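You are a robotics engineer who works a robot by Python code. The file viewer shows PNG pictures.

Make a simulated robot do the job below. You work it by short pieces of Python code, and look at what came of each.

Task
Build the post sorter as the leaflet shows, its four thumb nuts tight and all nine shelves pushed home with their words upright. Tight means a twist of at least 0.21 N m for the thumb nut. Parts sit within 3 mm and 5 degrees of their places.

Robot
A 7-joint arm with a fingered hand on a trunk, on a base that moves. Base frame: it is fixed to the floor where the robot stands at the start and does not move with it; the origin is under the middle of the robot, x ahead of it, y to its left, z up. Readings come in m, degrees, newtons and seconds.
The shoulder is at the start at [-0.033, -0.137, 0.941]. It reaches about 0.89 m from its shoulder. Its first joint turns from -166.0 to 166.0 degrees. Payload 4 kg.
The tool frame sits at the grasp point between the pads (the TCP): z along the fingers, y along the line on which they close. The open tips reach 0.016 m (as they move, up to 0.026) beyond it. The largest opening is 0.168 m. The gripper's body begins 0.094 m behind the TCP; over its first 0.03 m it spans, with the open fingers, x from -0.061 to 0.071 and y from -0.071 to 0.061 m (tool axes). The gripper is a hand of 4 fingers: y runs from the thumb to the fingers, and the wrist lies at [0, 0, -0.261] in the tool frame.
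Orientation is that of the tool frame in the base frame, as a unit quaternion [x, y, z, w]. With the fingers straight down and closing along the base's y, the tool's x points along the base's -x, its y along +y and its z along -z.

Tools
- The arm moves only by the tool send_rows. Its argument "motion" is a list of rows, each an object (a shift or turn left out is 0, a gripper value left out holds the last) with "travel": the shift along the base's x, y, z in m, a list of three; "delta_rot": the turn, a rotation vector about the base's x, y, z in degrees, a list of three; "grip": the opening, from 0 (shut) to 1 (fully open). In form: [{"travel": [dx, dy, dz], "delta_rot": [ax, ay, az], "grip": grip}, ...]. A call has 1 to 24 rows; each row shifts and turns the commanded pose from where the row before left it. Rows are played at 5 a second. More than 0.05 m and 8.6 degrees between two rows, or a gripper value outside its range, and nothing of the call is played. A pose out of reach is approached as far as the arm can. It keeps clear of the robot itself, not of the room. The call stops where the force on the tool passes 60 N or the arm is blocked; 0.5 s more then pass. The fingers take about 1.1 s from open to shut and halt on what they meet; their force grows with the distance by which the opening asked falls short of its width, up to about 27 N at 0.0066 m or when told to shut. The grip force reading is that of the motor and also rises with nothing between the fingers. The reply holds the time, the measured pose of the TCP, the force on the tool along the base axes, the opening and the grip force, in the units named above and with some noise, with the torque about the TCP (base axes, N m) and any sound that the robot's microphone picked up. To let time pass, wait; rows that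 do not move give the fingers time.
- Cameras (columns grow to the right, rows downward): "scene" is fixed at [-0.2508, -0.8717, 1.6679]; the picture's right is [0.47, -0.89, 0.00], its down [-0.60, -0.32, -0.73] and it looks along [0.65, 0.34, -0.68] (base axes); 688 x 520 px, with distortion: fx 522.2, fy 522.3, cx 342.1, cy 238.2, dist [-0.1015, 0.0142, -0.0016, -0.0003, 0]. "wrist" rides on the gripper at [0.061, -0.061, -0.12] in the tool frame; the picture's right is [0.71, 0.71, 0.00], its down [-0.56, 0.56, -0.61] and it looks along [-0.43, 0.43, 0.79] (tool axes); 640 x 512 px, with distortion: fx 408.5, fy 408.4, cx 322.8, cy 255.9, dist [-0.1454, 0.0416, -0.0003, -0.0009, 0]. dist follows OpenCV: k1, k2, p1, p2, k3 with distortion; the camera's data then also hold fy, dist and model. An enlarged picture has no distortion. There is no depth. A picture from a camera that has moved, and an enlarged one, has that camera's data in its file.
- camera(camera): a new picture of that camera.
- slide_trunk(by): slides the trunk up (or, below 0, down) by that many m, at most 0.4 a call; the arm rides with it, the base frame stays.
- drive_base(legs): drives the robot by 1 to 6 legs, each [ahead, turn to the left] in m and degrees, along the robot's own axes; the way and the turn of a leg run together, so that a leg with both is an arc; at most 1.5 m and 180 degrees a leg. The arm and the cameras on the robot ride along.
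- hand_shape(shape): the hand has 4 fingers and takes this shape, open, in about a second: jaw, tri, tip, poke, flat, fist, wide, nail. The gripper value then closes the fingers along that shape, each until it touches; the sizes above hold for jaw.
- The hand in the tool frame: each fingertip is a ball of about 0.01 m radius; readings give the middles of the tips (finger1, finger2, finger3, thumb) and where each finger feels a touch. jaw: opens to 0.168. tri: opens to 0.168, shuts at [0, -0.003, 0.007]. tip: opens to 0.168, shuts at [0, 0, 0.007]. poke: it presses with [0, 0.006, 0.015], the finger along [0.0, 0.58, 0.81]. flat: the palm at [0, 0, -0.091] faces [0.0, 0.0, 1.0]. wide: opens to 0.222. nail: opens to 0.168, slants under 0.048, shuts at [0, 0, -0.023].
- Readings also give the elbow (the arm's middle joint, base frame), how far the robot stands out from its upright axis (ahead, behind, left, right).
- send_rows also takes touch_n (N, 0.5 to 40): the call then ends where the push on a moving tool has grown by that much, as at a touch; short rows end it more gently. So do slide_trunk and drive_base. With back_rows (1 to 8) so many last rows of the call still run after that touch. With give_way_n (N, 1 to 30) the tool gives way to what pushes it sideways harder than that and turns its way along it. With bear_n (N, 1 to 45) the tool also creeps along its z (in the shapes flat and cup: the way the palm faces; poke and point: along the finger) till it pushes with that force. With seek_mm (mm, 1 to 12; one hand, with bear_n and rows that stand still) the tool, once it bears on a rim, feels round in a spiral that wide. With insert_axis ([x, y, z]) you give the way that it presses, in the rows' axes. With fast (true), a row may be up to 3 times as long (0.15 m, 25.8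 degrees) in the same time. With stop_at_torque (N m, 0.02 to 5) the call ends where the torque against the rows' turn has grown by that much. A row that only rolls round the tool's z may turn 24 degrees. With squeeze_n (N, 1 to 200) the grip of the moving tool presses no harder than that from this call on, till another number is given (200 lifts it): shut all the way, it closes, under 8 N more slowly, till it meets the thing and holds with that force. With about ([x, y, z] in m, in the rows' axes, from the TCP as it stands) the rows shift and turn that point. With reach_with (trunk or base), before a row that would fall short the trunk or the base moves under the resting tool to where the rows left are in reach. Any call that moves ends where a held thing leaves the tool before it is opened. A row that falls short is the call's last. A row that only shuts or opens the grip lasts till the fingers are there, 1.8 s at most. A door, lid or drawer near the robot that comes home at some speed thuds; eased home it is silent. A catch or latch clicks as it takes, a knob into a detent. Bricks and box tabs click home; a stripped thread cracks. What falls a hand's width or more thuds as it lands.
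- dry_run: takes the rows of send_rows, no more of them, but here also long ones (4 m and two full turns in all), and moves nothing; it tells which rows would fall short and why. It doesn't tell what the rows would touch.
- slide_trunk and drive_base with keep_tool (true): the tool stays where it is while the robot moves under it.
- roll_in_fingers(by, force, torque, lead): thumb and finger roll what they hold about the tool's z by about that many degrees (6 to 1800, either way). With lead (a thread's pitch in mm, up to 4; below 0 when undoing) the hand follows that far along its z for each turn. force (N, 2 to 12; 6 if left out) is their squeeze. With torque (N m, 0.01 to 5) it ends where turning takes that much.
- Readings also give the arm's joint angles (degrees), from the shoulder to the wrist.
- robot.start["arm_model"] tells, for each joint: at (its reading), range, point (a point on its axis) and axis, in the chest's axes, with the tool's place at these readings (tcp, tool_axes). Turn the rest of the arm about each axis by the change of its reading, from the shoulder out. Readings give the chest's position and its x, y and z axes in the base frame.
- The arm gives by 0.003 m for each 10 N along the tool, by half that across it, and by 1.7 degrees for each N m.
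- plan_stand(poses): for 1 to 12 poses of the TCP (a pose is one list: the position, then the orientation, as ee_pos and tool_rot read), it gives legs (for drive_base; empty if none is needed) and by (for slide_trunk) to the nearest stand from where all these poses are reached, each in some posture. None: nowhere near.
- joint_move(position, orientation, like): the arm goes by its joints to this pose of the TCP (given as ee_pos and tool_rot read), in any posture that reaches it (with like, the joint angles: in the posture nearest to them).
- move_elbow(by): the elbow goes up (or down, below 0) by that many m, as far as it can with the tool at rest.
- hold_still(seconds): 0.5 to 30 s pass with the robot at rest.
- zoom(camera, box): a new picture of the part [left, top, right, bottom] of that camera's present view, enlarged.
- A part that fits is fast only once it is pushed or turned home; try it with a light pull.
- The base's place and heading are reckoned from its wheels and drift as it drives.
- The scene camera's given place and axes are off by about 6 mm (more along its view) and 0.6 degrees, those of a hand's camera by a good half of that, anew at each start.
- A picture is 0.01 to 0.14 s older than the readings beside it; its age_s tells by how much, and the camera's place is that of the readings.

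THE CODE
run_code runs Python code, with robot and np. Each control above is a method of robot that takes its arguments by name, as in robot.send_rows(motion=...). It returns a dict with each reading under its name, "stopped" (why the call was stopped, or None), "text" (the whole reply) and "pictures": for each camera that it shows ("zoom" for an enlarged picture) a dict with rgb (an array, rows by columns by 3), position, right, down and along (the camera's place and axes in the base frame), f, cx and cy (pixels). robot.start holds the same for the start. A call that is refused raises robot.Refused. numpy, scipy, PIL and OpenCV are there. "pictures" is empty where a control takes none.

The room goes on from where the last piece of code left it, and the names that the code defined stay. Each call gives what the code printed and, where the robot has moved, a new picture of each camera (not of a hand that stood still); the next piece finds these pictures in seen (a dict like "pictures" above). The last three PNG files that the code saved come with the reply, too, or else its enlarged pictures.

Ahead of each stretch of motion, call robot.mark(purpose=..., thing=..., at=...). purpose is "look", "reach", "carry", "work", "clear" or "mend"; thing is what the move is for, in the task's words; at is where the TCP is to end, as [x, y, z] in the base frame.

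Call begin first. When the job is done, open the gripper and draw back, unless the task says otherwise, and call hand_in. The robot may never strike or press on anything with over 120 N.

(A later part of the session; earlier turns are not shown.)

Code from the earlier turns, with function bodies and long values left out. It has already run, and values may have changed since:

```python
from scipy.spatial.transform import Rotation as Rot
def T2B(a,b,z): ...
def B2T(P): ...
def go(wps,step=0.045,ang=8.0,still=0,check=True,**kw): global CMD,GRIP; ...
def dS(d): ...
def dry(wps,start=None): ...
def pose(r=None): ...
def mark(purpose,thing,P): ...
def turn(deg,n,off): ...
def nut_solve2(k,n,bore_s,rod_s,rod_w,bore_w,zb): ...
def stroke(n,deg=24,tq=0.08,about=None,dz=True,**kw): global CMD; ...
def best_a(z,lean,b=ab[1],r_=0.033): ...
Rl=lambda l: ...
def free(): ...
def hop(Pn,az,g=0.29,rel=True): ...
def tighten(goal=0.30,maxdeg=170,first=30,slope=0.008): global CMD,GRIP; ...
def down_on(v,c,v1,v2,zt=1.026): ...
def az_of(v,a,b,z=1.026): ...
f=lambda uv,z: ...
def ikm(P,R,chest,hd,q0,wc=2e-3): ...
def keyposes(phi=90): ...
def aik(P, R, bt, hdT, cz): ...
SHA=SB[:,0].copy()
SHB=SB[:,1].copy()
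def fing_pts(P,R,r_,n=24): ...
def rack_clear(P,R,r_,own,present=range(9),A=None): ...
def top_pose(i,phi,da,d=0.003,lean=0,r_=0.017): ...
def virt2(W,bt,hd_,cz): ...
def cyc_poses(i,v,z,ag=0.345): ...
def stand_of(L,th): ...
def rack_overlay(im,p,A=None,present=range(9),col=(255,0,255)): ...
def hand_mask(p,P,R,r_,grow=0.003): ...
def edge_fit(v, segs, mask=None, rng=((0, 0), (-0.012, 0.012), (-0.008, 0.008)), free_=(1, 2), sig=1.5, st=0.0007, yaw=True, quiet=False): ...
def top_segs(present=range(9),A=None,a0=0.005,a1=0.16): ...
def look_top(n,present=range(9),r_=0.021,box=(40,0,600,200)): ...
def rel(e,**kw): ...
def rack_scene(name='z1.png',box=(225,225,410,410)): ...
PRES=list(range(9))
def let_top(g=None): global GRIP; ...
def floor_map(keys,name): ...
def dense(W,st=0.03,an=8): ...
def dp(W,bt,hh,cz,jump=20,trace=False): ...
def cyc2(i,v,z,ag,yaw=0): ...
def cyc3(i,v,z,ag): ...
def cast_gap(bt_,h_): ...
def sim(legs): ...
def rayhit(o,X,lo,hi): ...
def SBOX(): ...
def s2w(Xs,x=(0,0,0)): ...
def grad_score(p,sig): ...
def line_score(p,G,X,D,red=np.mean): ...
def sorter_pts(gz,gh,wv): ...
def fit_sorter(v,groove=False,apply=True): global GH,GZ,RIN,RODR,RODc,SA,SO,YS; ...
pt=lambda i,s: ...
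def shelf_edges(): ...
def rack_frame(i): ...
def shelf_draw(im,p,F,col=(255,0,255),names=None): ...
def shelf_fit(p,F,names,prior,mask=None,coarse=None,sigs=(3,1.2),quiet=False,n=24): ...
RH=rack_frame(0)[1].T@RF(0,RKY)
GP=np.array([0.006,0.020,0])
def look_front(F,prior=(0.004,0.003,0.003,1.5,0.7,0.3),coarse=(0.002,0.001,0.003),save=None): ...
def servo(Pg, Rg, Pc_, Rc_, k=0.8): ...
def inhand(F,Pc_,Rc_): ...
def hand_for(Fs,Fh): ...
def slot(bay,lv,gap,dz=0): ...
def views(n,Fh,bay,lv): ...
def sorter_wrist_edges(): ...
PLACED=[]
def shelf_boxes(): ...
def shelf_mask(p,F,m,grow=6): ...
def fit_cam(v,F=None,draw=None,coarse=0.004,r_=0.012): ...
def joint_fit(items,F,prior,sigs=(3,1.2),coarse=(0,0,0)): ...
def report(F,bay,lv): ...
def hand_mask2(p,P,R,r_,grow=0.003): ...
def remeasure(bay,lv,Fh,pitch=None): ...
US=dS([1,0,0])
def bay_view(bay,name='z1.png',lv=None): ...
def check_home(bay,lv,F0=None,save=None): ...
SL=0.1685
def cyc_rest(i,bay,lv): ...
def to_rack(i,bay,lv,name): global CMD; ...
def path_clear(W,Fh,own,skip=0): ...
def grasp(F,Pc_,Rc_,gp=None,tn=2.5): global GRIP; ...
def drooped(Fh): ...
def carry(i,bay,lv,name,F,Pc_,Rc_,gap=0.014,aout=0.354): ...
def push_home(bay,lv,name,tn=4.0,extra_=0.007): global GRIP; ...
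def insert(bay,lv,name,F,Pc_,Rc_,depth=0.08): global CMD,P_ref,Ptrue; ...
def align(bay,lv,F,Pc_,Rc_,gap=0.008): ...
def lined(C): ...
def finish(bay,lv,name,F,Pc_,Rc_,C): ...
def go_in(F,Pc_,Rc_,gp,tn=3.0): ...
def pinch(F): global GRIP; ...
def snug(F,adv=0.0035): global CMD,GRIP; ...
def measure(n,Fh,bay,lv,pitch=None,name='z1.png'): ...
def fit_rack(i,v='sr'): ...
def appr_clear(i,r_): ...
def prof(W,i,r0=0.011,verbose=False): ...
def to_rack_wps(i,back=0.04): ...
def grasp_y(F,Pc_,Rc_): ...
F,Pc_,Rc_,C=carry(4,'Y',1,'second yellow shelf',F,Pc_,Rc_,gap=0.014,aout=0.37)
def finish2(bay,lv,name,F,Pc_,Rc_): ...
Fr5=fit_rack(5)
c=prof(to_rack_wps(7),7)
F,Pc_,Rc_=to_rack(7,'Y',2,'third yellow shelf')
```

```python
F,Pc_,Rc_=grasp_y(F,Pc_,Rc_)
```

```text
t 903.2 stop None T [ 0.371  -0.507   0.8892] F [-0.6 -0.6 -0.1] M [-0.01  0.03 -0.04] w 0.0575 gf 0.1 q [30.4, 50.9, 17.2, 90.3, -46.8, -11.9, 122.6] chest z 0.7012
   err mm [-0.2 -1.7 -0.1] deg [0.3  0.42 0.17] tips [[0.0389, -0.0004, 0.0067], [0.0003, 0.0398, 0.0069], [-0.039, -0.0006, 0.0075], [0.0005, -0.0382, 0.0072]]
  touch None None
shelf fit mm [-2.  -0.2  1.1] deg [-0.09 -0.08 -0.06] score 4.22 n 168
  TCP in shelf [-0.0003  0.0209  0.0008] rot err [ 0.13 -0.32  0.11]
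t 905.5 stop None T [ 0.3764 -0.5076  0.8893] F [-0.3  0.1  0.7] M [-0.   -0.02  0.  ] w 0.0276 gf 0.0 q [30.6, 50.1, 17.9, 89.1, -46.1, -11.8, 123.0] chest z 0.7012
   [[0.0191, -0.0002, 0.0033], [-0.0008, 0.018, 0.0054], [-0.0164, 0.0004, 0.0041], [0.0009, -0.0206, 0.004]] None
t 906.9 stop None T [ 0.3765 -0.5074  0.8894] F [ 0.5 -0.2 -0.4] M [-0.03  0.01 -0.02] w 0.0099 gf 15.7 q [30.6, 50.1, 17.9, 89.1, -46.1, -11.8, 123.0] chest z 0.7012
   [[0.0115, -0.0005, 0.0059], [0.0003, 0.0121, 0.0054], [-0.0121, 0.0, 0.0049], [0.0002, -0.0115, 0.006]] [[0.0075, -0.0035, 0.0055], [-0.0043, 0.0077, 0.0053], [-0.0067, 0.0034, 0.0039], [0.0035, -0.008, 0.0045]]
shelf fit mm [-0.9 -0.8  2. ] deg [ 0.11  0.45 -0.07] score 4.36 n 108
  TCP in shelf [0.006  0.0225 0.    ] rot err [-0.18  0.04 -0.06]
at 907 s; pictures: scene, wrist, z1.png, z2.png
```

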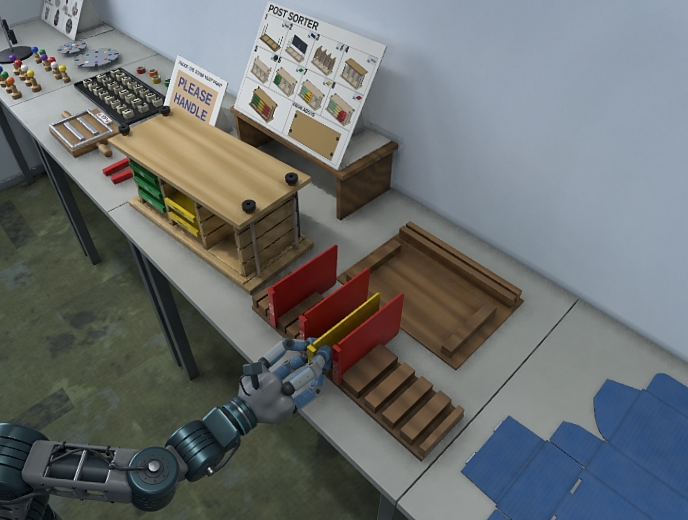

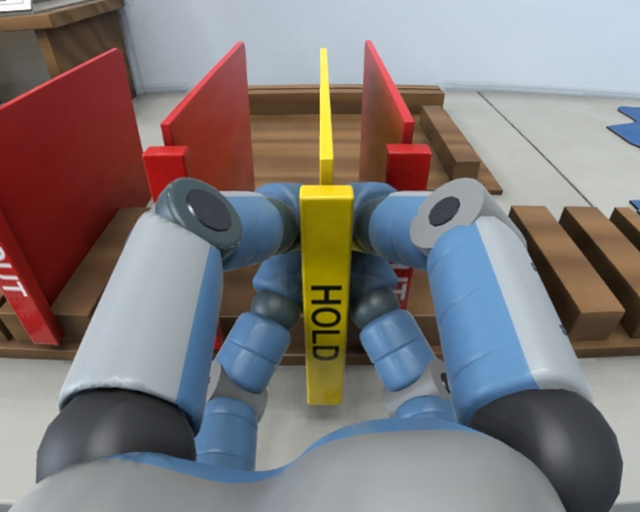

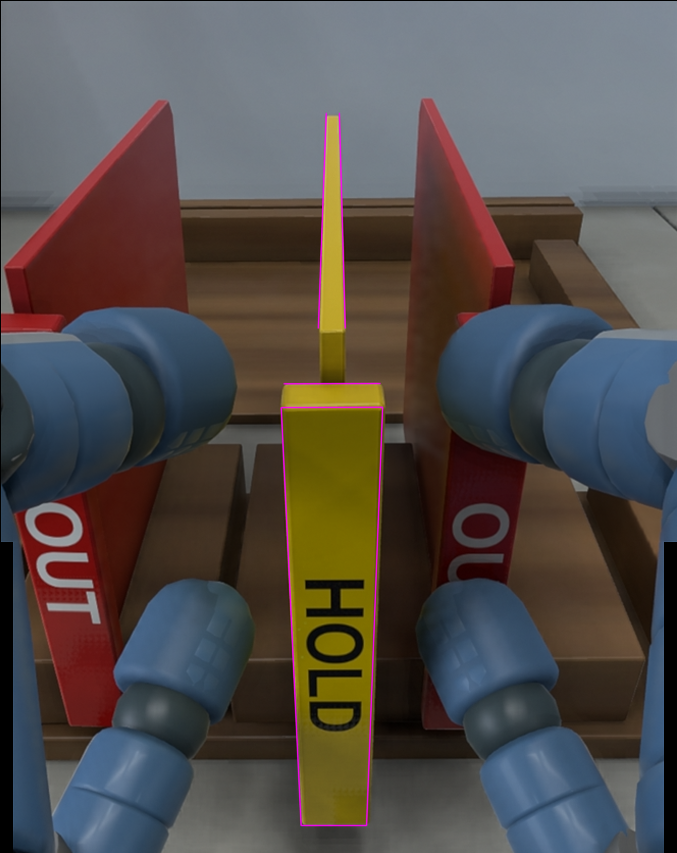

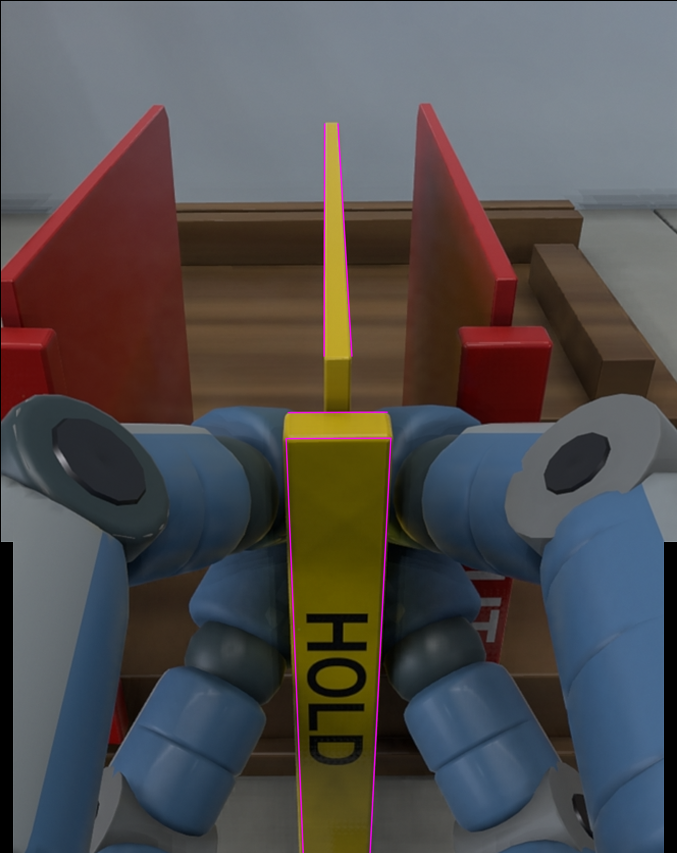

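```python
SHA[8]=0.401;CMD=pose();DROOP=(0.7,1.2,-0.7);SAG=dS([0.002,0.002,0.001])
F,Pc_,Rc_,C=carry(7,'Y',2,'third yellow shelf',F,Pc_,Rc_,gap=0.022,aout=0.37)
print(lined(C),'TCP in shelf',(F[1].T@(Pc_-F[0])).round(4))
```

```text
clear (0.0223, 'sh3')
t 911.9 stop None T [0.2317 0.0077 0.9431] F [-0.2 -0.4 -0.9] M [ 0.05  0.05 -0.01] w 0.0087 gf 16.0 q [-38.7, 46.7, -3.5, 105.6, 22.9, -12.9, 48.8] chest z 0.6994
   ['mean force: [0.22, -0.01, -0.45]', 'touch: [[0.009, -0.0046, 0.0039], [-0.0043, 0.0082, 0.0034], [-0.0073, 0.0036, 0.0053], [0.0041, -0.0068, 0.0058]]']
   err mm [-1.2  1.4 -1.4] deg [-0.21 -0.28 -0.09] tips [[0.0115, -0.0005, 0.0059], [0.0003, 0.0121, 0.0054], [-0.0121, 0.0, 0.0049], [0.0002, -0.0115, 0.006]]
shelf fit mm [-1.6  1.1 -0.5] deg [ 0.21 -0.17 -0.48] score 5.31 n 129
cam fit S mm [3.1 2.7 0.6] deg [-0.01 -0.02  0.1 ] score 3.41 n 94
scene fit mm [-2.  -1.8  0. ] yaw -0.59 score 4.35
shelf fit mm [0. 0. 0.] deg [ 0.02 -0.07  0.  ] score 5.41 n 74
vs groove mm: left [-23.4  -2.4  -0.6] right [-25.6  -2.4  -0.8] front [-193.     0.6   -2.2] rot [ 0.06 -0.53 -1.  ]
True TCP in shelf [ 0.0069  0.0216 -0.    ]
at 912 s; pictures: scene, wrist, z1.png
```

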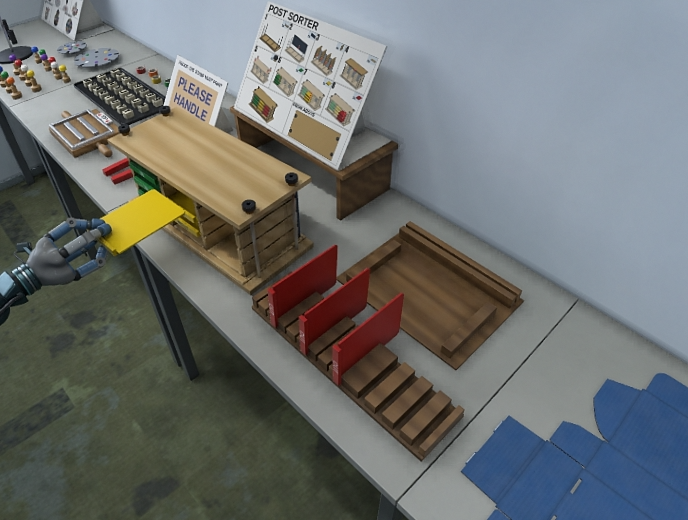

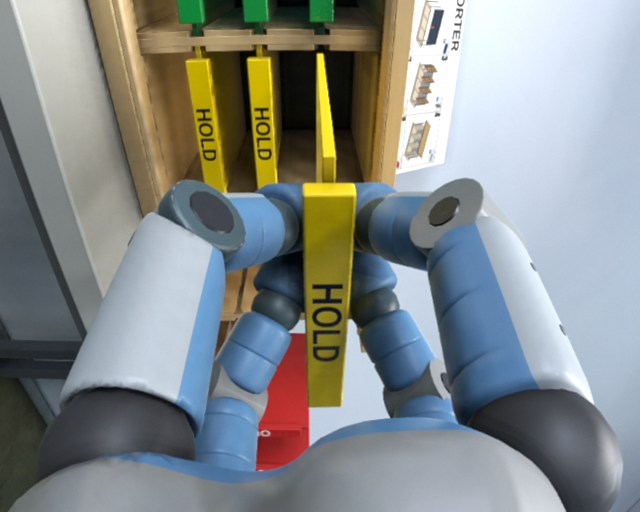

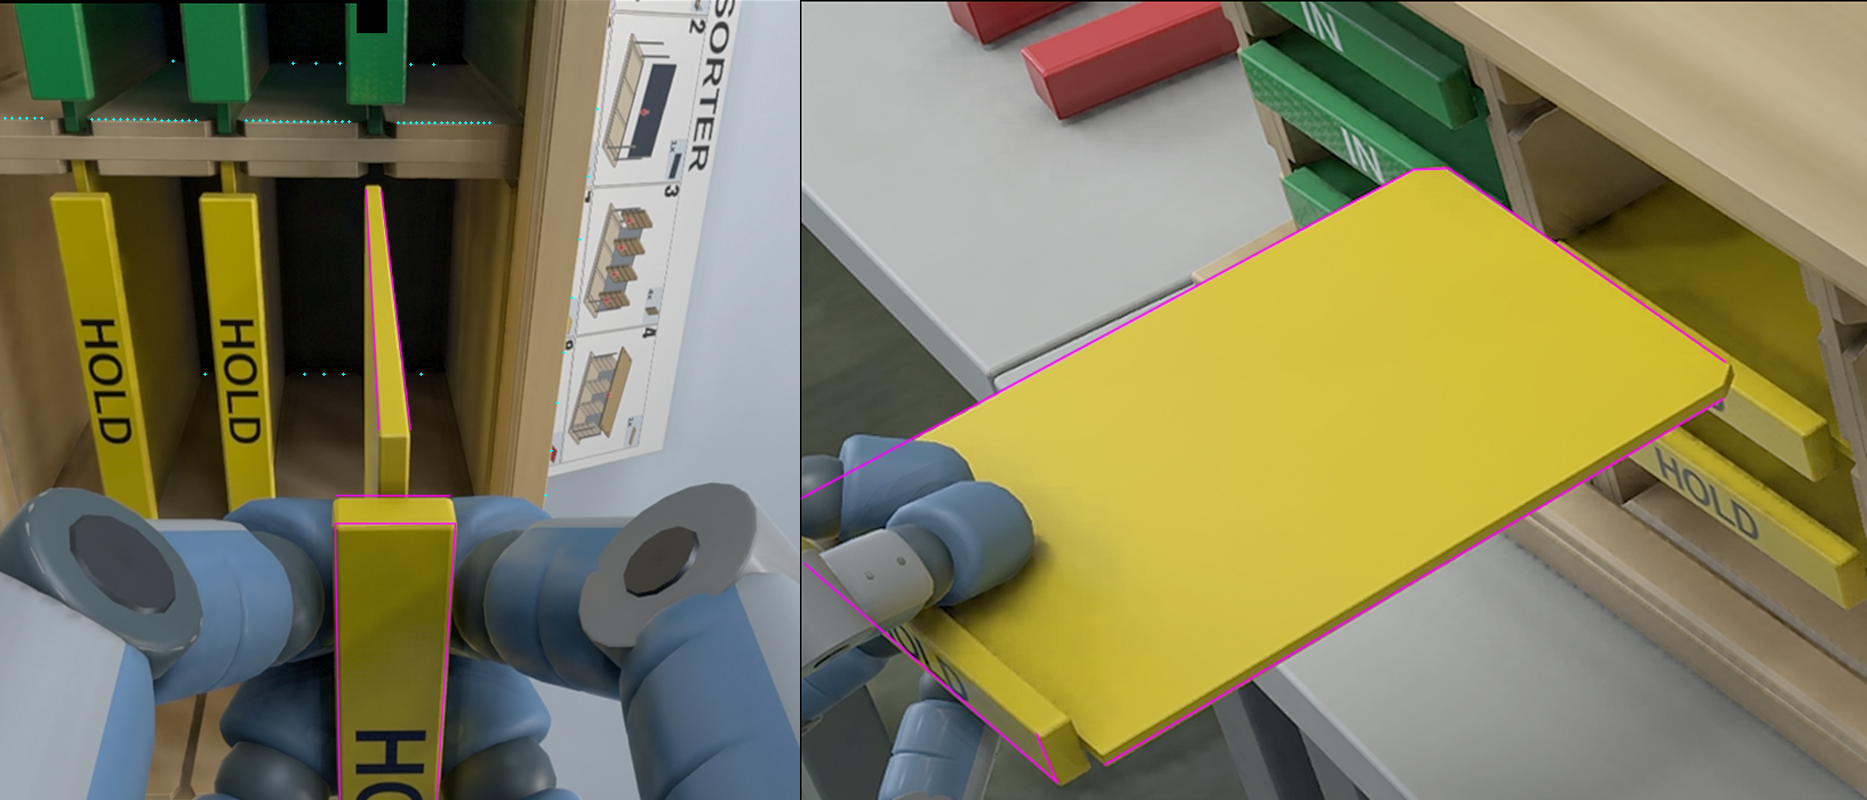

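```python
finish2('Y',2,'third yellow shelf',F,Pc_,Rc_)
rack_scene();FR={i:fit_rack(i) for i in (2,5,8)}
for i in FR: SHA[i],SHB[i]=B2T(FR[i][0])[:2]
```

```text
t 917.2 stop stopped in row 17: the force on the tool changed by as much as was asked; the commanded pose now lies on the row's line, as far along as the tool got T [0.3294 0.0135 0.9477] F [ 0.1  0.  -2.7] M [ 0.04  0.13 -0.02] w 0.0097 gf 15.9 q [-27.7, 39.7, 11.0, 86.6, 17.4, -8.1, 46.2] chest z 0.6994
   ['touch: [[0.0091, -0.0035, 0.003], [-0.0029, 0.0081, 0.0038], [-0.0074, 0.0038, 0.0054], [0.0038, -0.0074, 0.0041]]', "stopped in row 17: the force on the tool changed by as much as was asked; the commanded pose now lies on the row's line, as far along as the tool got"]
   err mm [-7.4 -0.9  0.8] deg [-0.29  0.14 -0.27] tips [[0.0116, -0.0001, 0.0052], [0.0003, 0.0121, 0.0054], [-0.0121, 0.0, 0.0049], [0.0002, -0.0115, 0.006]]
depth 0.0737
t 918.6 stop None T [0.3288 0.0133 0.9485] F [-0.3  0.5 -0.4] M [ 0.01 -0.02  0.02] w 0.044 gf 0.0 q [-27.7, 39.8, 10.9, 86.7, 17.4, -8.3, 46.1] chest z 0.6994
t 920.5 stop None T [ 0.2908 -0.011   0.9526] F [0.4 0.  0.1] M [-0.02 -0.01 -0.01] w 0.0082 gf 0.1 q [-29.7, 43.5, 2.2, 95.8, 16.4, -8.2, 47.0] chest z 0.6994
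   err mm [-0.5  0.2 -1.4] deg [-0.08 -0.2   0.34] tips [[0.0132, -0.0001, 0.007], [-0.0002, 0.0153, 0.0073], [-0.0143, -0.0001, 0.0057], [-0.0001, -0.0134, 0.007]]
t 925.7 stop stopped in row 14: the force on the tool changed by as much as was asked; the commanded pose now lies on the row's line, as far along as the tool got T [ 0.3892 -0.0048  0.9551] F [-2.  -0.3 -0.6] M [-0.03  0.02  0.02] w 0.0002 gf 5.2 q [-19.5, 34.4, 19.8, 72.8, 15.1, -2.9, 45.4] chest z 0.6994
   ["stopped in row 14: the force on the tool changed by as much as was asked; the commanded pose now lies on the row's line, as far along as the tool got"]
   err mm [-10.4  -2.5   1.1] deg [ 0.05 -0.28  0.3 ] tips [[0.0094, 0.0001, 0.0089], [-0.0001, 0.0108, 0.0076], [-0.0108, 0.0007, 0.007], [-0.0003, -0.0099, 0.0074]]
TCP u -0.1133 expected home -0.1097
sorter du,dv mm [0. 0.] dyaw -0.01 grooves [0. 0. 0. 0.] score 4.34
shelf fit mm [5.1 4.1 0. ] deg [ 0.    0.   -0.26] score 2.58 n 94
plate front at u=-0.0779, dv=0.0041
shelf fit mm [-0.   0.  -0.1] deg [ 2.11  0.   -0.12] score 3.76 n 144
2 [ 0.4036 -0.3517  0.8685]
shelf fit mm [ 0.  0. -0.] deg [ 1.94  0.   -0.12] score 3.97 n 144
5 [ 0.4021 -0.4437  0.8685]
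shelf fit mm [-1.3  0.   0.5] deg [-0.26  0.   -0.29] score 3.57 n 144
8 [ 0.3997 -0.5347  0.8685]
at 926 s; pictures: scene, wrist, z3.png, z1.png
```

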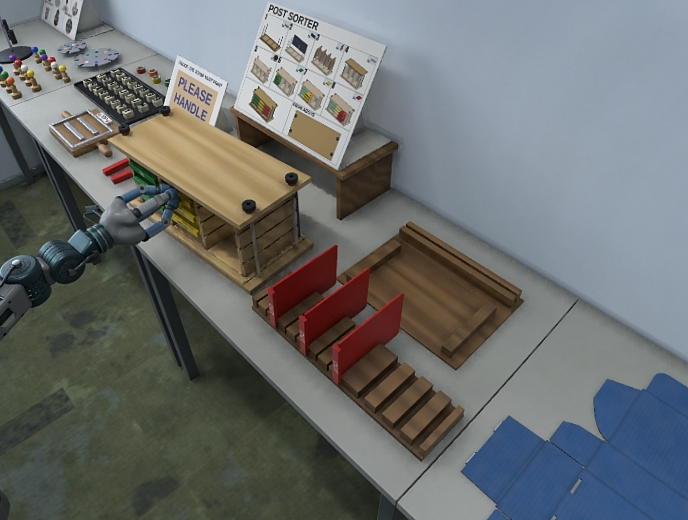

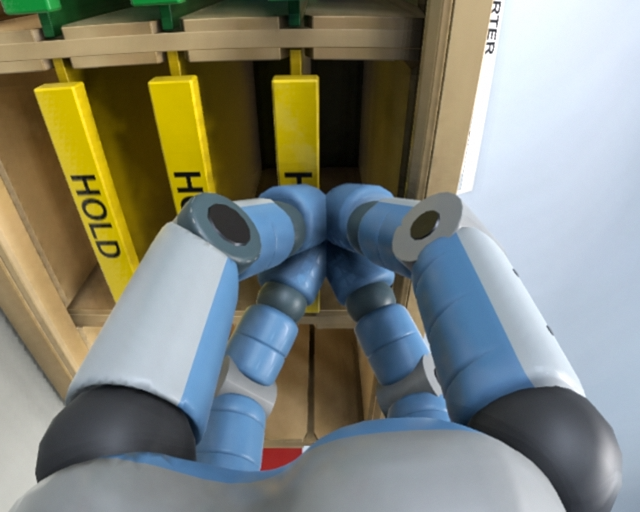

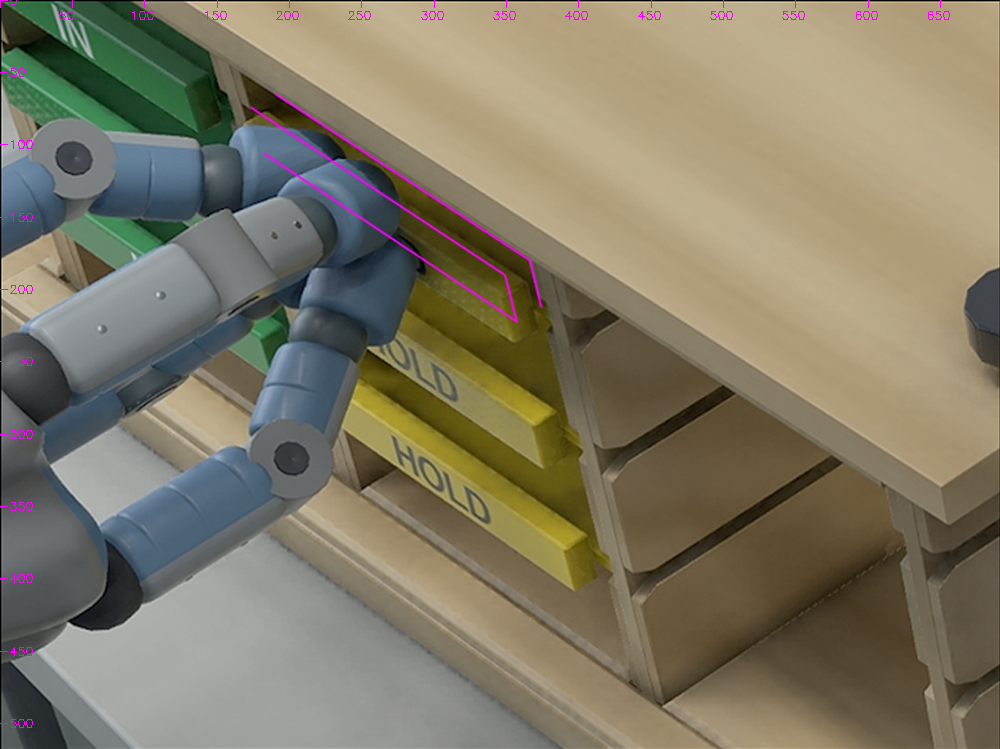

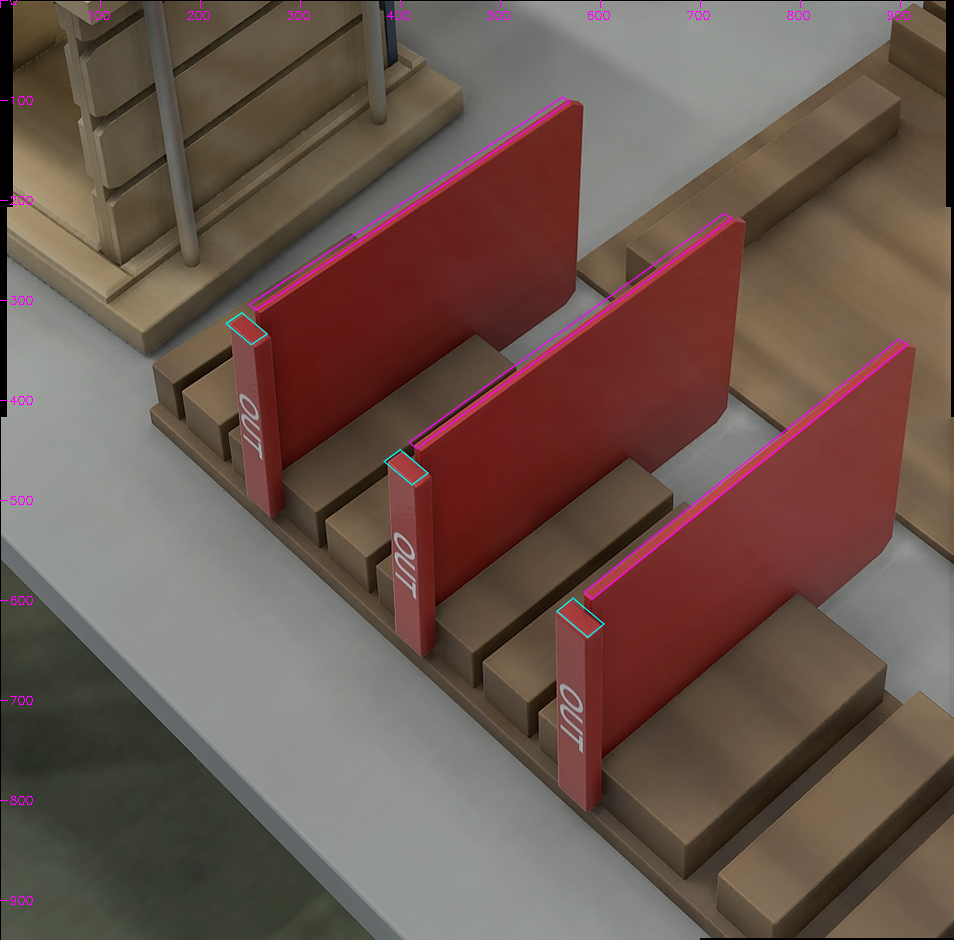

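```python
ROPEN=0.032
CMD=None;c=prof(to_rack_wps(2),2);print(c);assert c[1]>0.01
for i in (2,5,8):
    Fr=rack_frame(i);print(i,rack_clear(Fr[0]+Fr[1]@GP,Fr[1]@RH,0.032,i,[j for j in PRES if j>=i]))
print(dry(to_rack_wps(2)+cyc_rest(2,'R',0)+cyc_rest(5,'R',1)+cyc_rest(8,'R',2)).split('\n')[0]) if False else None
F,Pc_,Rc_=to_rack(2,'R',0,'first red shelf')
print(B2T(F[0]).round(4))
```

```text
('ownbar', 0.019)
2 {'ownplate': 0.01, 'ownbar': 0.0086, 'plates': 0.0444, 'bars': 0.0357, 'sorter': 0.0782, 'table': 0.0321}
5 {'ownplate': 0.01, 'ownbar': 0.0086, 'plates': 0.0431, 'bars': 0.0343, 'sorter': 0.1593, 'table': 0.0321}
8 {'ownplate': 0.01, 'ownbar': 0.0086, 'plates': 1.0, 'bars': 1.0, 'sorter': 0.247, 'table': 0.0321}
every row is in reach
t 929.2 stop None T [ 0.362  -0.3502  0.8876] F [-0.7 -0.1  0.1] M [-0.01  0.04  0.02] w 0.0437 gf 0.1 q [7.2, 58.8, 6.3, 104.6, -31.6, -17.9, 124.2] chest z 0.6994
   err mm [-1.5  1.1 -0.9] deg [-0.09  0.12 -0.03] tips [[0.032, 0.0004, 0.007], [0.0001, 0.0312, 0.0072], [-0.0325, -0.0001, 0.0077], [0.0007, -0.0308, 0.0077]]
shelf fit mm [-0.4  0.6  1.8] deg [2.4  0.1  0.04] score 3.47 n 168
  TCP in shelf [-0.0411  0.0184 -0.0045] rot err [-0.11  0.12 -2.46]
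[ 0.4032 -0.3535  0.8691]
at 929 s; pictures: scene, wrist, z1.png
```

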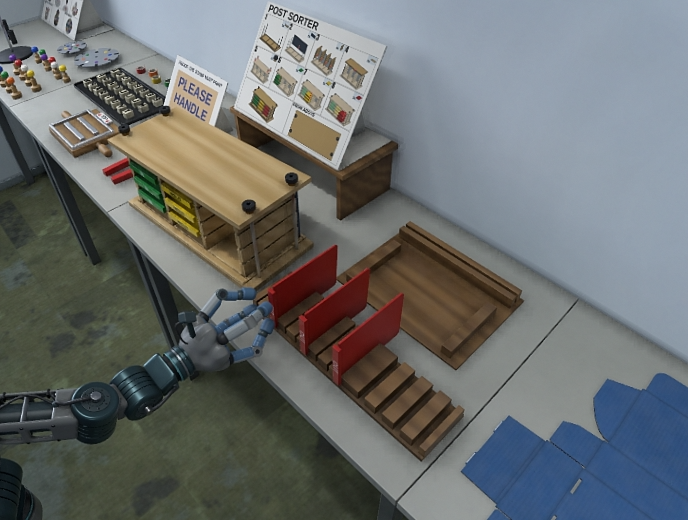

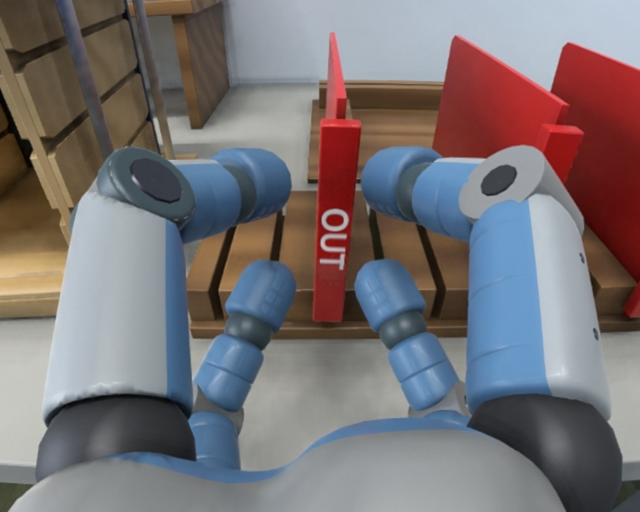

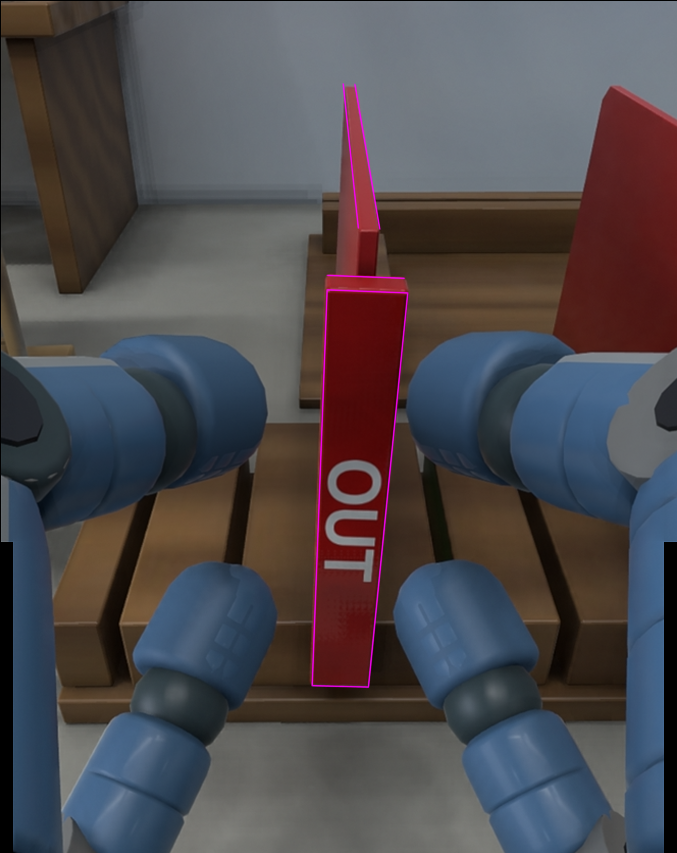

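```python
F,Pc_,Rc_=grasp(F,Pc_,Rc_,gp=np.array([0.0075,0.02,0]))
```

```text
t 931.8 stop None T [ 0.4103 -0.3571  0.8893] F [-0.4 -0.5 -0.4] M [-0.    0.04  0.03] w 0.0437 gf 0.0 q [9.6, 52.0, 14.9, 92.5, -26.6, -15.5, 129.3] chest z 0.6994
   err mm [-1.1 -0.8 -1.6] deg [ 0.09  0.25 -0.26] tips [[0.032, 0.0004, 0.007], [0.0001, 0.0312, 0.0072], [-0.0325, -0.0001, 0.0077], [0.0007, -0.0308, 0.0077]]
shelf fit mm [0.9 1.1 0.8] deg [-0.21 -0.12 -0.1 ] score 3.79 n 140
  TCP in shelf [0.0079 0.021  0.0017] rot err [ 0.06 -0.06 -0.25]
t 933.6 stop None T [ 0.4106 -0.3566  0.8893] F [0.5 1.4 0.4] M [ 0.08 -0.02  0.01] w 0.0091 gf 16.1 q [9.6, 51.9, 14.9, 92.5, -26.6, -15.5, 129.4] chest z 0.6994
   [[0.0118, -0.0001, 0.0065], [0.0003, 0.0112, 0.0063], [-0.0139, -0.0001, 0.0074], [-0.0003, -0.014, 0.0059]] [[0.0063, -0.0028, 0.0065], [-0.0019, 0.0058, 0.006], [-0.0094, 0.0052, 0.0056], [0.0048, -0.0085, 0.0064]]
shelf fit mm [ 0.3 -0.3  0.1] deg [ 0.29  0.07 -0.1 ] score 3.72 n 101
  TCP in shelf [0.008  0.0214 0.0011] rot err [ 0.14  0.05 -0.49]
at 934 s; pictures: scene, wrist, z2.png
```

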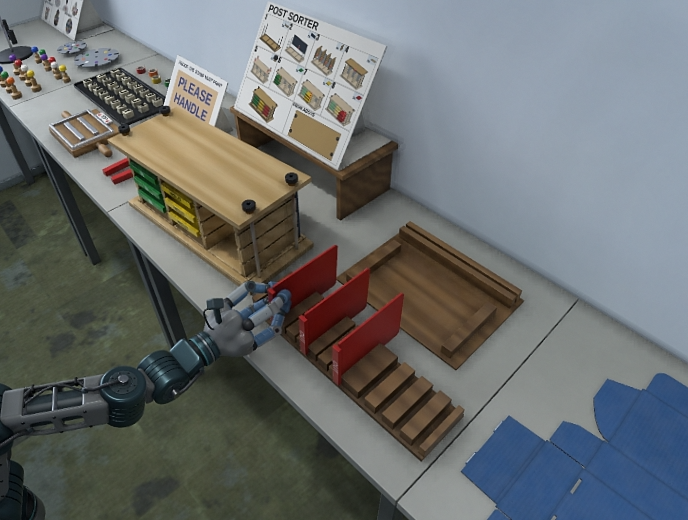

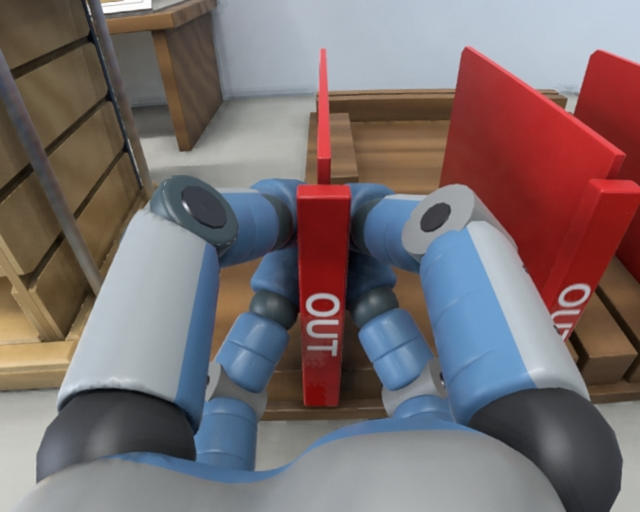

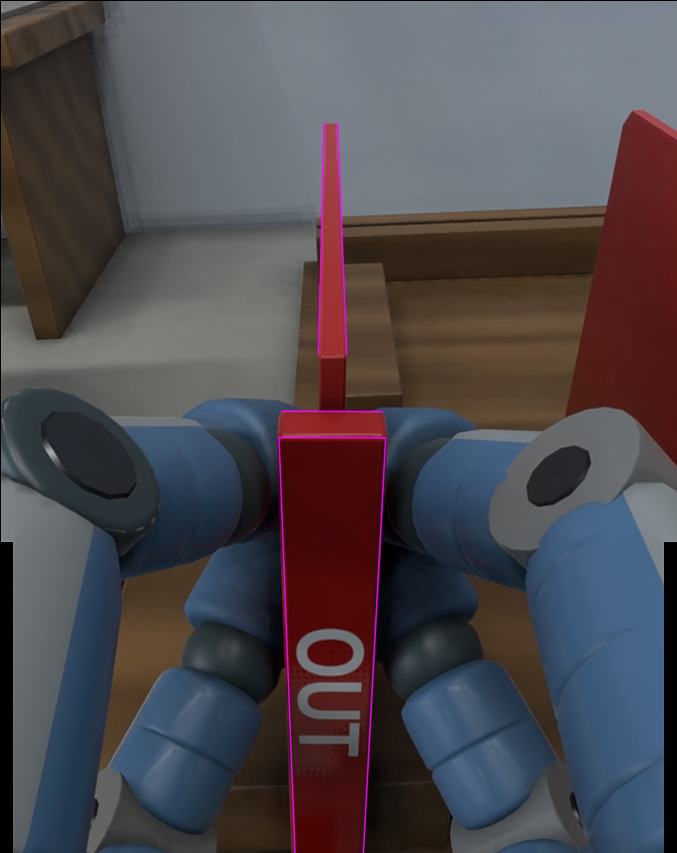

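```python
DROOP=(0.7,1.3,-0.8);SAG=dS([0.002,0.0015,0.001])
F,Pc_,Rc_,C=carry(2,'R',0,'first red shelf',F,Pc_,Rc_,gap=0.014,aout=0.378)
print(lined(C),'TCP in shelf',(F[1].T@(Pc_-F[0])).round(4))
```

```text
clear (0.0, 'rack')
Traceback (most recent call last):
  File "code302", line 3, in <module>
    F,Pc_,Rc_,C=carry(2,'R',0,'first red shelf',F,Pc_,Rc_,gap=0.014,aout=0.378)
                ~~~~~^^^^^^^^^^^^^^^^^^^^^^^^^^^^^^^^^^^^^^^^^^^^^^^^^^^^^^^^^^
  File "code270", line 32, in carry
    c=path_clear([w[:2] for w in W[1:]],Fh,i);print('clear',c);assert c[0]>0.005
                                                                      ^^^^^^^^^^
AssertionError
at 934 s; pictures: none, as the robot has not moved
```

```python
def plan_carry(i,bay,lv,F,Pc_,Rc_,gap,aout,bv=-0.235,lift=0.022,tr=0.6):
    Fh=inhand(F,Pc_,Rc_);Fd=drooped(Fh);ux=F[1][:,0];C0,R_=CMD
    pull=B2T(F[0])[0]+SL-aout;Pg,Rg=hand_for(slot(bay,lv,gap,0.001),Fd);Pg=Pg-SAG
    Po=C0-ux*pull+[0,0,lift];rv=Rot.from_matrix(Rg@R_.T).as_rotvec();Ri=lambda t:Rot.from_rotvec(t*rv).as_matrix()@R_
    a0,b0,z0=B2T(Po);a1,b1,z1=B2T(Pg);t=(bv-b0)/(b1-b0)
    Pv=T2B(a0+0.15*(a1-a0),bv,max(z0+(z1-z0)*t,0.898))
    W=[(C0-ux*0.01+[0,0,0.006],R_,None,0.006),(Po,R_,None,0.028),(Pv,Ri(tr),None),(Pg-US*0.008+(Pv-Pg)*0.08,Ri(0.97),None),(Pg,Rg,None,0.02)]
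    return W,Fh,Fd,Pg
def carry2(i,bay,lv,name,F,Pc_,Rc_,gap=0.014,aout=0.378,**k):
    W,Fh,Fd,Pg=plan_carry(i,bay,lv,F,Pc_,Rc_,gap,aout,**k)
    c=path_clear([w[:2] for w in W[1:]],Fh,i)
    h=min(min(v for kk,v in rack_clear(P,R,0.013,i,PRES).items() if 'own' not in kk) for P,R in dense([w[:2] for w in W],0.01,3));print('clear',c,'hand',h);assert c[0]>0.008 and h>0.008
    mark('carry',name,Pg+US*(gap+0.09))
    r=go(W,ang=8,still=2);assert not r['stopped'];PRES.remove(i)
    return remeasure(bay,lv,Fd)
for ao in (0.378,0.372):
    W,Fh,Fd,Pg=plan_carry(2,'R',0,F,Pc_,Rc_,0.014,ao);print(path_clear([w[:2] for w in W[1:]],Fh,2),[B2T(w[0]).round(3) for w in W])
```

```text
(0.0121, 'rack') [array([ 0.401, -0.356,  0.897]), array([ 0.217, -0.355,  0.913]), array([ 0.222, -0.235,  0.898]), array([ 0.243, -0.136,  0.863]), array([ 0.254, -0.126,  0.86 ])]
(0.0152, 'front') [array([ 0.401, -0.356,  0.897]), array([ 0.211, -0.355,  0.913]), array([ 0.217, -0.235,  0.898]), array([ 0.243, -0.136,  0.863]), array([ 0.254, -0.126,  0.86 ])]
at 934 s; pictures: none, as the robot has not moved
```

```python
F,Pc_,Rc_,C=carry2(2,'R',0,'first red shelf',F,Pc_,Rc_,gap=0.014,aout=0.372)
print(lined(C),'TCP in shelf',(F[1].T@(Pc_-F[0])).round(4))
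```

```text
clear (0.0152, 'front') hand 0.0423
t 938.8 stop None T [ 0.2536 -0.1244  0.86  ] F [-0.9  0.4 -1.1] M [ 0.01  0.03 -0.02] w 0.0096 gf 15.8 q [-20.3, 57.9, -10.8, 129.2, -9.0, -29.4, 39.6] chest z 0.6989
   ['mean force: [0.51, -0.29, -0.92]', 'touch: [[0.0056, -0.003, 0.0054], [-0.0033, 0.0073, 0.0045], [-0.0082, 0.0046, 0.0057], [0.0042, -0.0081, 0.0046]]']
   err mm [-0.4  2.   0.1] deg [ 0.09 -0.08 -0.09] tips [[0.0118, -0.0001, 0.0065], [0.0003, 0.0112, 0.0063], [-0.013, 0.0005, 0.0059], [0.0002, -0.0127, 0.0052]]
shelf fit mm [-0.2 -0.   0.5] deg [-0.93  0.62  0.02] score 4.11 n 131
cam fit S mm [-2.5  2.8  0. ] deg [0.03 0.09 0.1 ] score 3.34 n 154
scene fit mm [ 2.2 -1.5 -0. ] yaw -0.0 score 3.47
shelf fit mm [0. 0. 0.] deg [-0.    0.01  0.  ] score 4.49 n 74
vs groove mm: left [-14.8   2.   -1.2] right [-14.4   2.    0.6] front [-183.1    1.5    1.7] rot [-0.81  0.68  0.17]
True TCP in shelf [0.0079 0.0215 0.0007]
at 939 s; pictures: scene, wrist, z1.png
```

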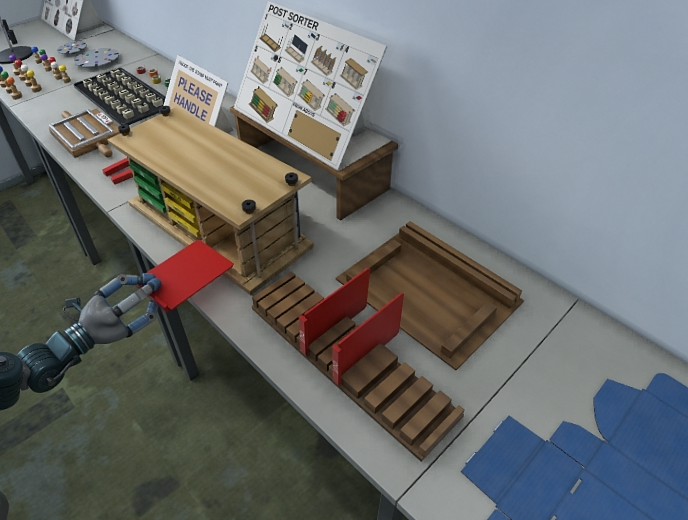

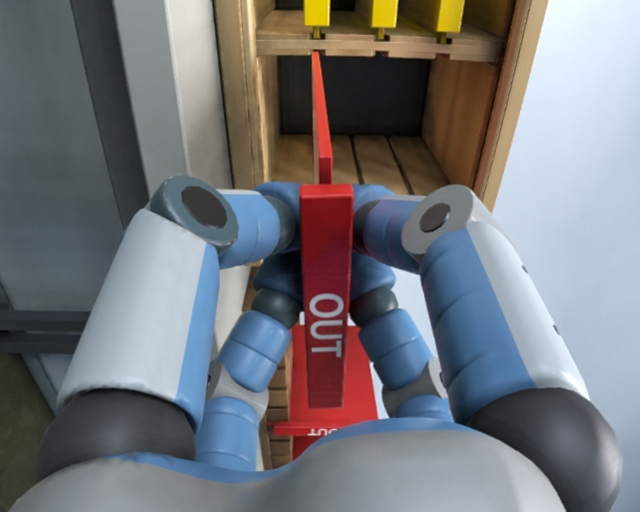

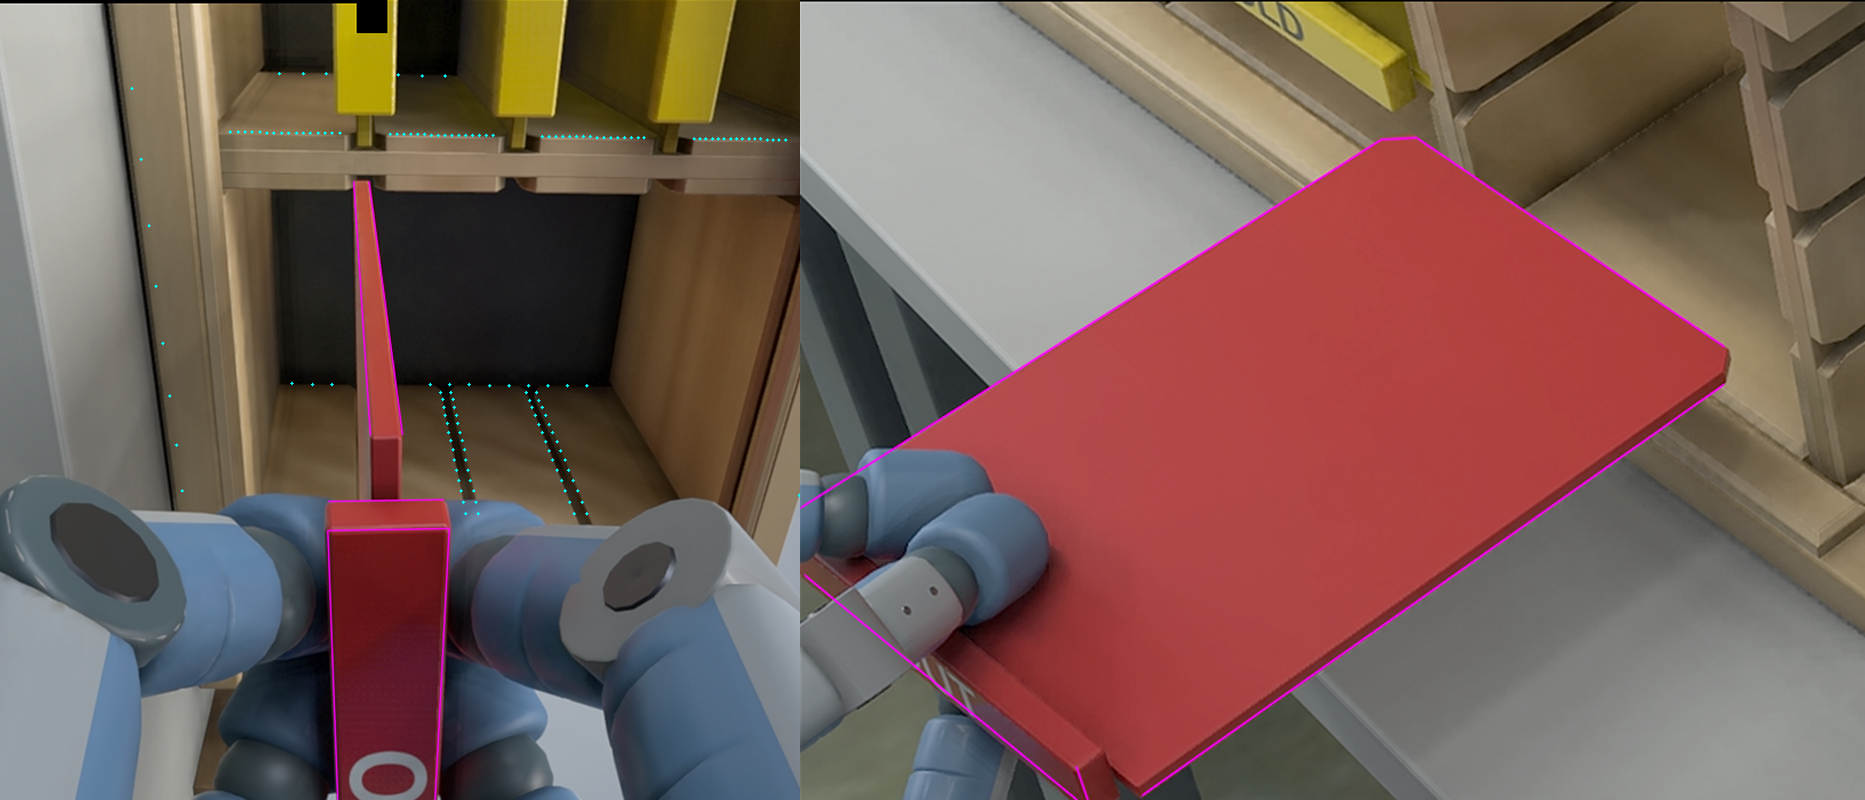

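```python
finish2('R',0,'first red shelf',F,Pc_,Rc_)
```

```text
t 943.4 stop None T [ 0.3473 -0.1202  0.8579] F [-1.4  0.3  1.5] M [ 0.08 -0.01  0.  ] w 0.0091 gf 15.9 q [-15.6, 49.4, 7.2, 110.4, -4.5, -29.4, 42.5] chest z 0.699
   ['touch: [[0.006, -0.0029, 0.0064], [-0.003, 0.0056, 0.005], [-0.0085, 0.0038, 0.006], [0.0041, -0.0077, 0.0046]]']
   err mm [-1.2 -0.1 -0.9] deg [-0.14 -0.01  0.18] tips [[0.0118, -0.0001, 0.0065], [0.0003, 0.0112, 0.0063], [-0.013, 0.0005, 0.0059], [0.0002, -0.0127, 0.0052]]
depth 0.0791
t 944.7 stop None T [ 0.3478 -0.1183  0.8567] F [0.1 0.4 0.1] M [ 0.01 -0.03 -0.04] w 0.0448 gf 0.2 q [-15.5, 49.4, 7.3, 110.4, -4.5, -29.4, 42.4] chest z 0.6989
t 946.6 stop None T [ 0.3103 -0.1445  0.8642] F [-0.3  0.9 -1. ] M [-0.01 -0.   -0.01] w 0.0094 gf 0.1 q [-14.7, 53.5, -1.9, 119.0, -9.6, -27.7, 40.5] chest z 0.6989
   err mm [-0.1  0.2 -0.2] deg [ 0.13 -0.38  0.09] tips [[0.0129, -0.0003, 0.0062], [-0.0013, 0.014, 0.0058], [-0.0144, -0.0001, 0.0059], [0.0002, -0.014, 0.0078]]
t 951.5 stop stopped in row 14: the force on the tool changed by as much as was asked; the commanded pose now lies on the row's line, as far along as the tool got T [ 0.3993 -0.1374  0.8638] F [-0.4  0.1 -0.2] M [-0.03  0.02 -0.03] w 0.0 gf 4.6 q [-9.8, 44.5, 14.5, 98.7, -4.8, -24.1, 43.0] chest z 0.699
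   ["stopped in row 14: the force on the tool changed by as much as was asked; the commanded pose now lies on the row's line, as far along as the tool got"]
   err mm [-13.1  -1.1  -0.6] deg [ 0.05 -0.37  0.16] tips [[0.0107, -0.0006, 0.0081], [0.0001, 0.0108, 0.0086], [-0.0096, 0.0, 0.0086], [0.0, -0.0102, 0.0072]]
TCP u -0.1146 expected home -0.1097
sorter du,dv mm [ 0. -0.] dyaw 0.01 grooves [0. 0. 0. 0.] score 4.32
shelf fit mm [-1.4 -1.7  0. ] deg [0.   0.   0.13] score 3.04 n 98
plate front at u=-0.0844, dv=-0.0017
at 952 s; pictures: scene, wrist, z3.png
```

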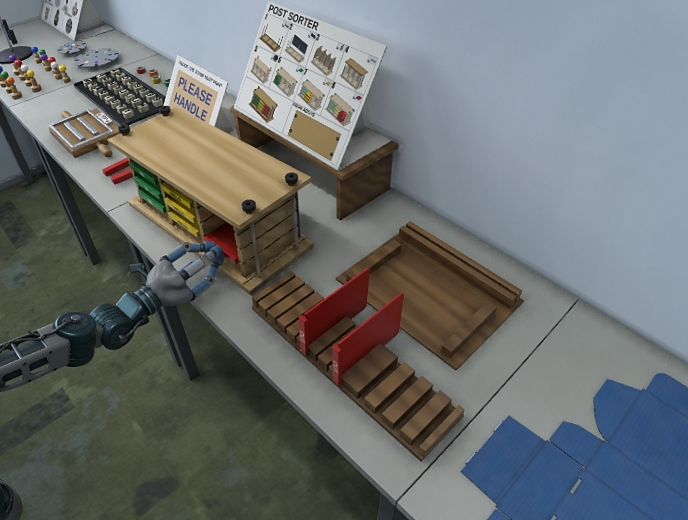

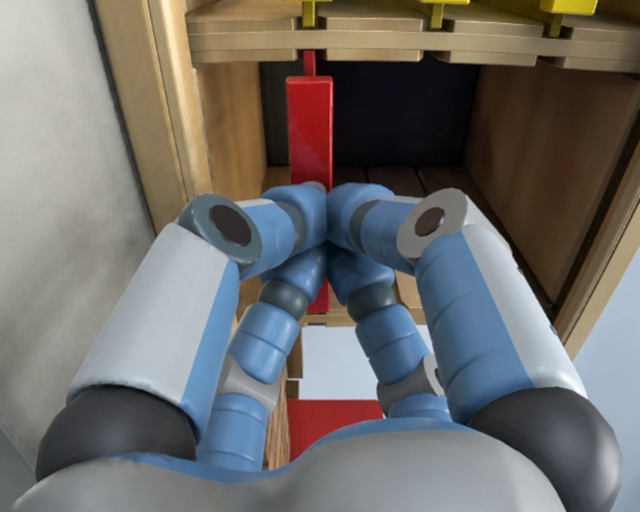

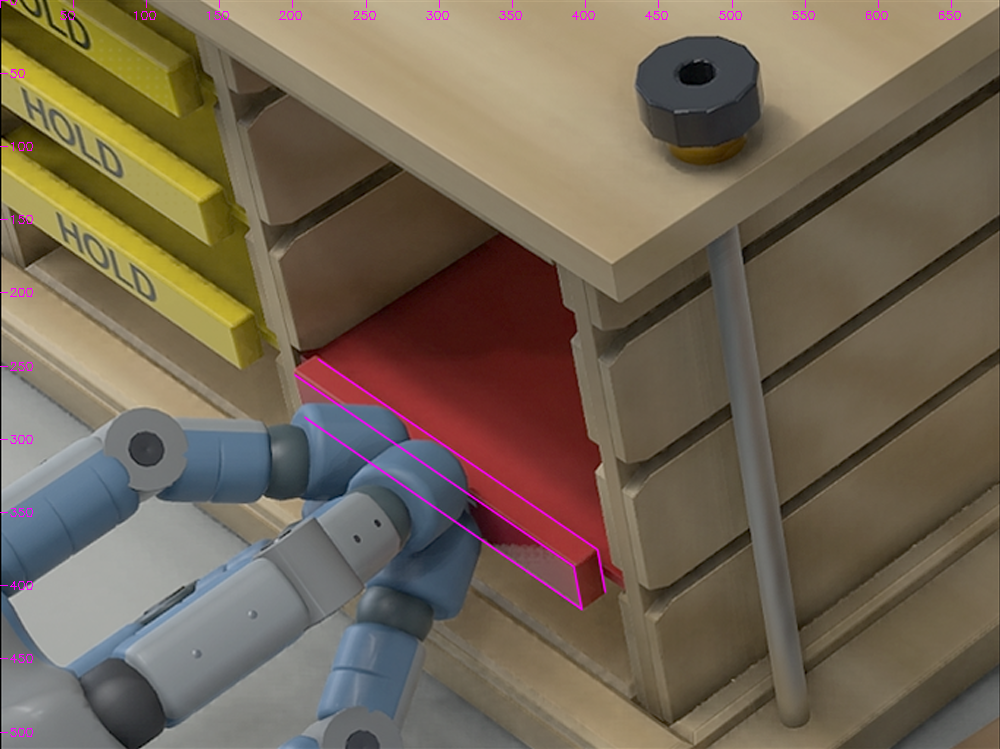

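```python
CMD=None;c=prof(to_rack_wps(5),5);print(c);assert c[1]>0.01
F,Pc_,Rc_=to_rack(5,'R',1,'second red shelf')
print(B2T(F[0]).round(4))
```

```text
('table', 0.0147)
every row is in reach
t 955.2 stop None T [ 0.3633 -0.4416  0.8902] F [ 0.1  0.4 -1. ] M [-0.02  0.03 -0.03] w 0.0433 gf 0.0 q [20.7, 56.4, 11.5, 97.8, -42.9, -14.3, 122.3] chest z 0.699
   err mm [1.1 1.7 1.7] deg [0.44 0.07 0.27] tips [[0.0318, -0.0004, 0.0075], [-0.0004, 0.0312, 0.0077], [-0.0316, 0.0001, 0.0067], [-0.0004, -0.0301, 0.0075]]
shelf fit mm [-1.   0.4  2.7] deg [ 1.98 -0.    0.01] score 3.55 n 168
  TCP in shelf [-0.0372  0.0216 -0.0037] rot err [ 0.22 -0.2  -1.71]
[ 0.4011 -0.4464  0.8689]
at 955 s; pictures: scene, wrist, z1.png
```

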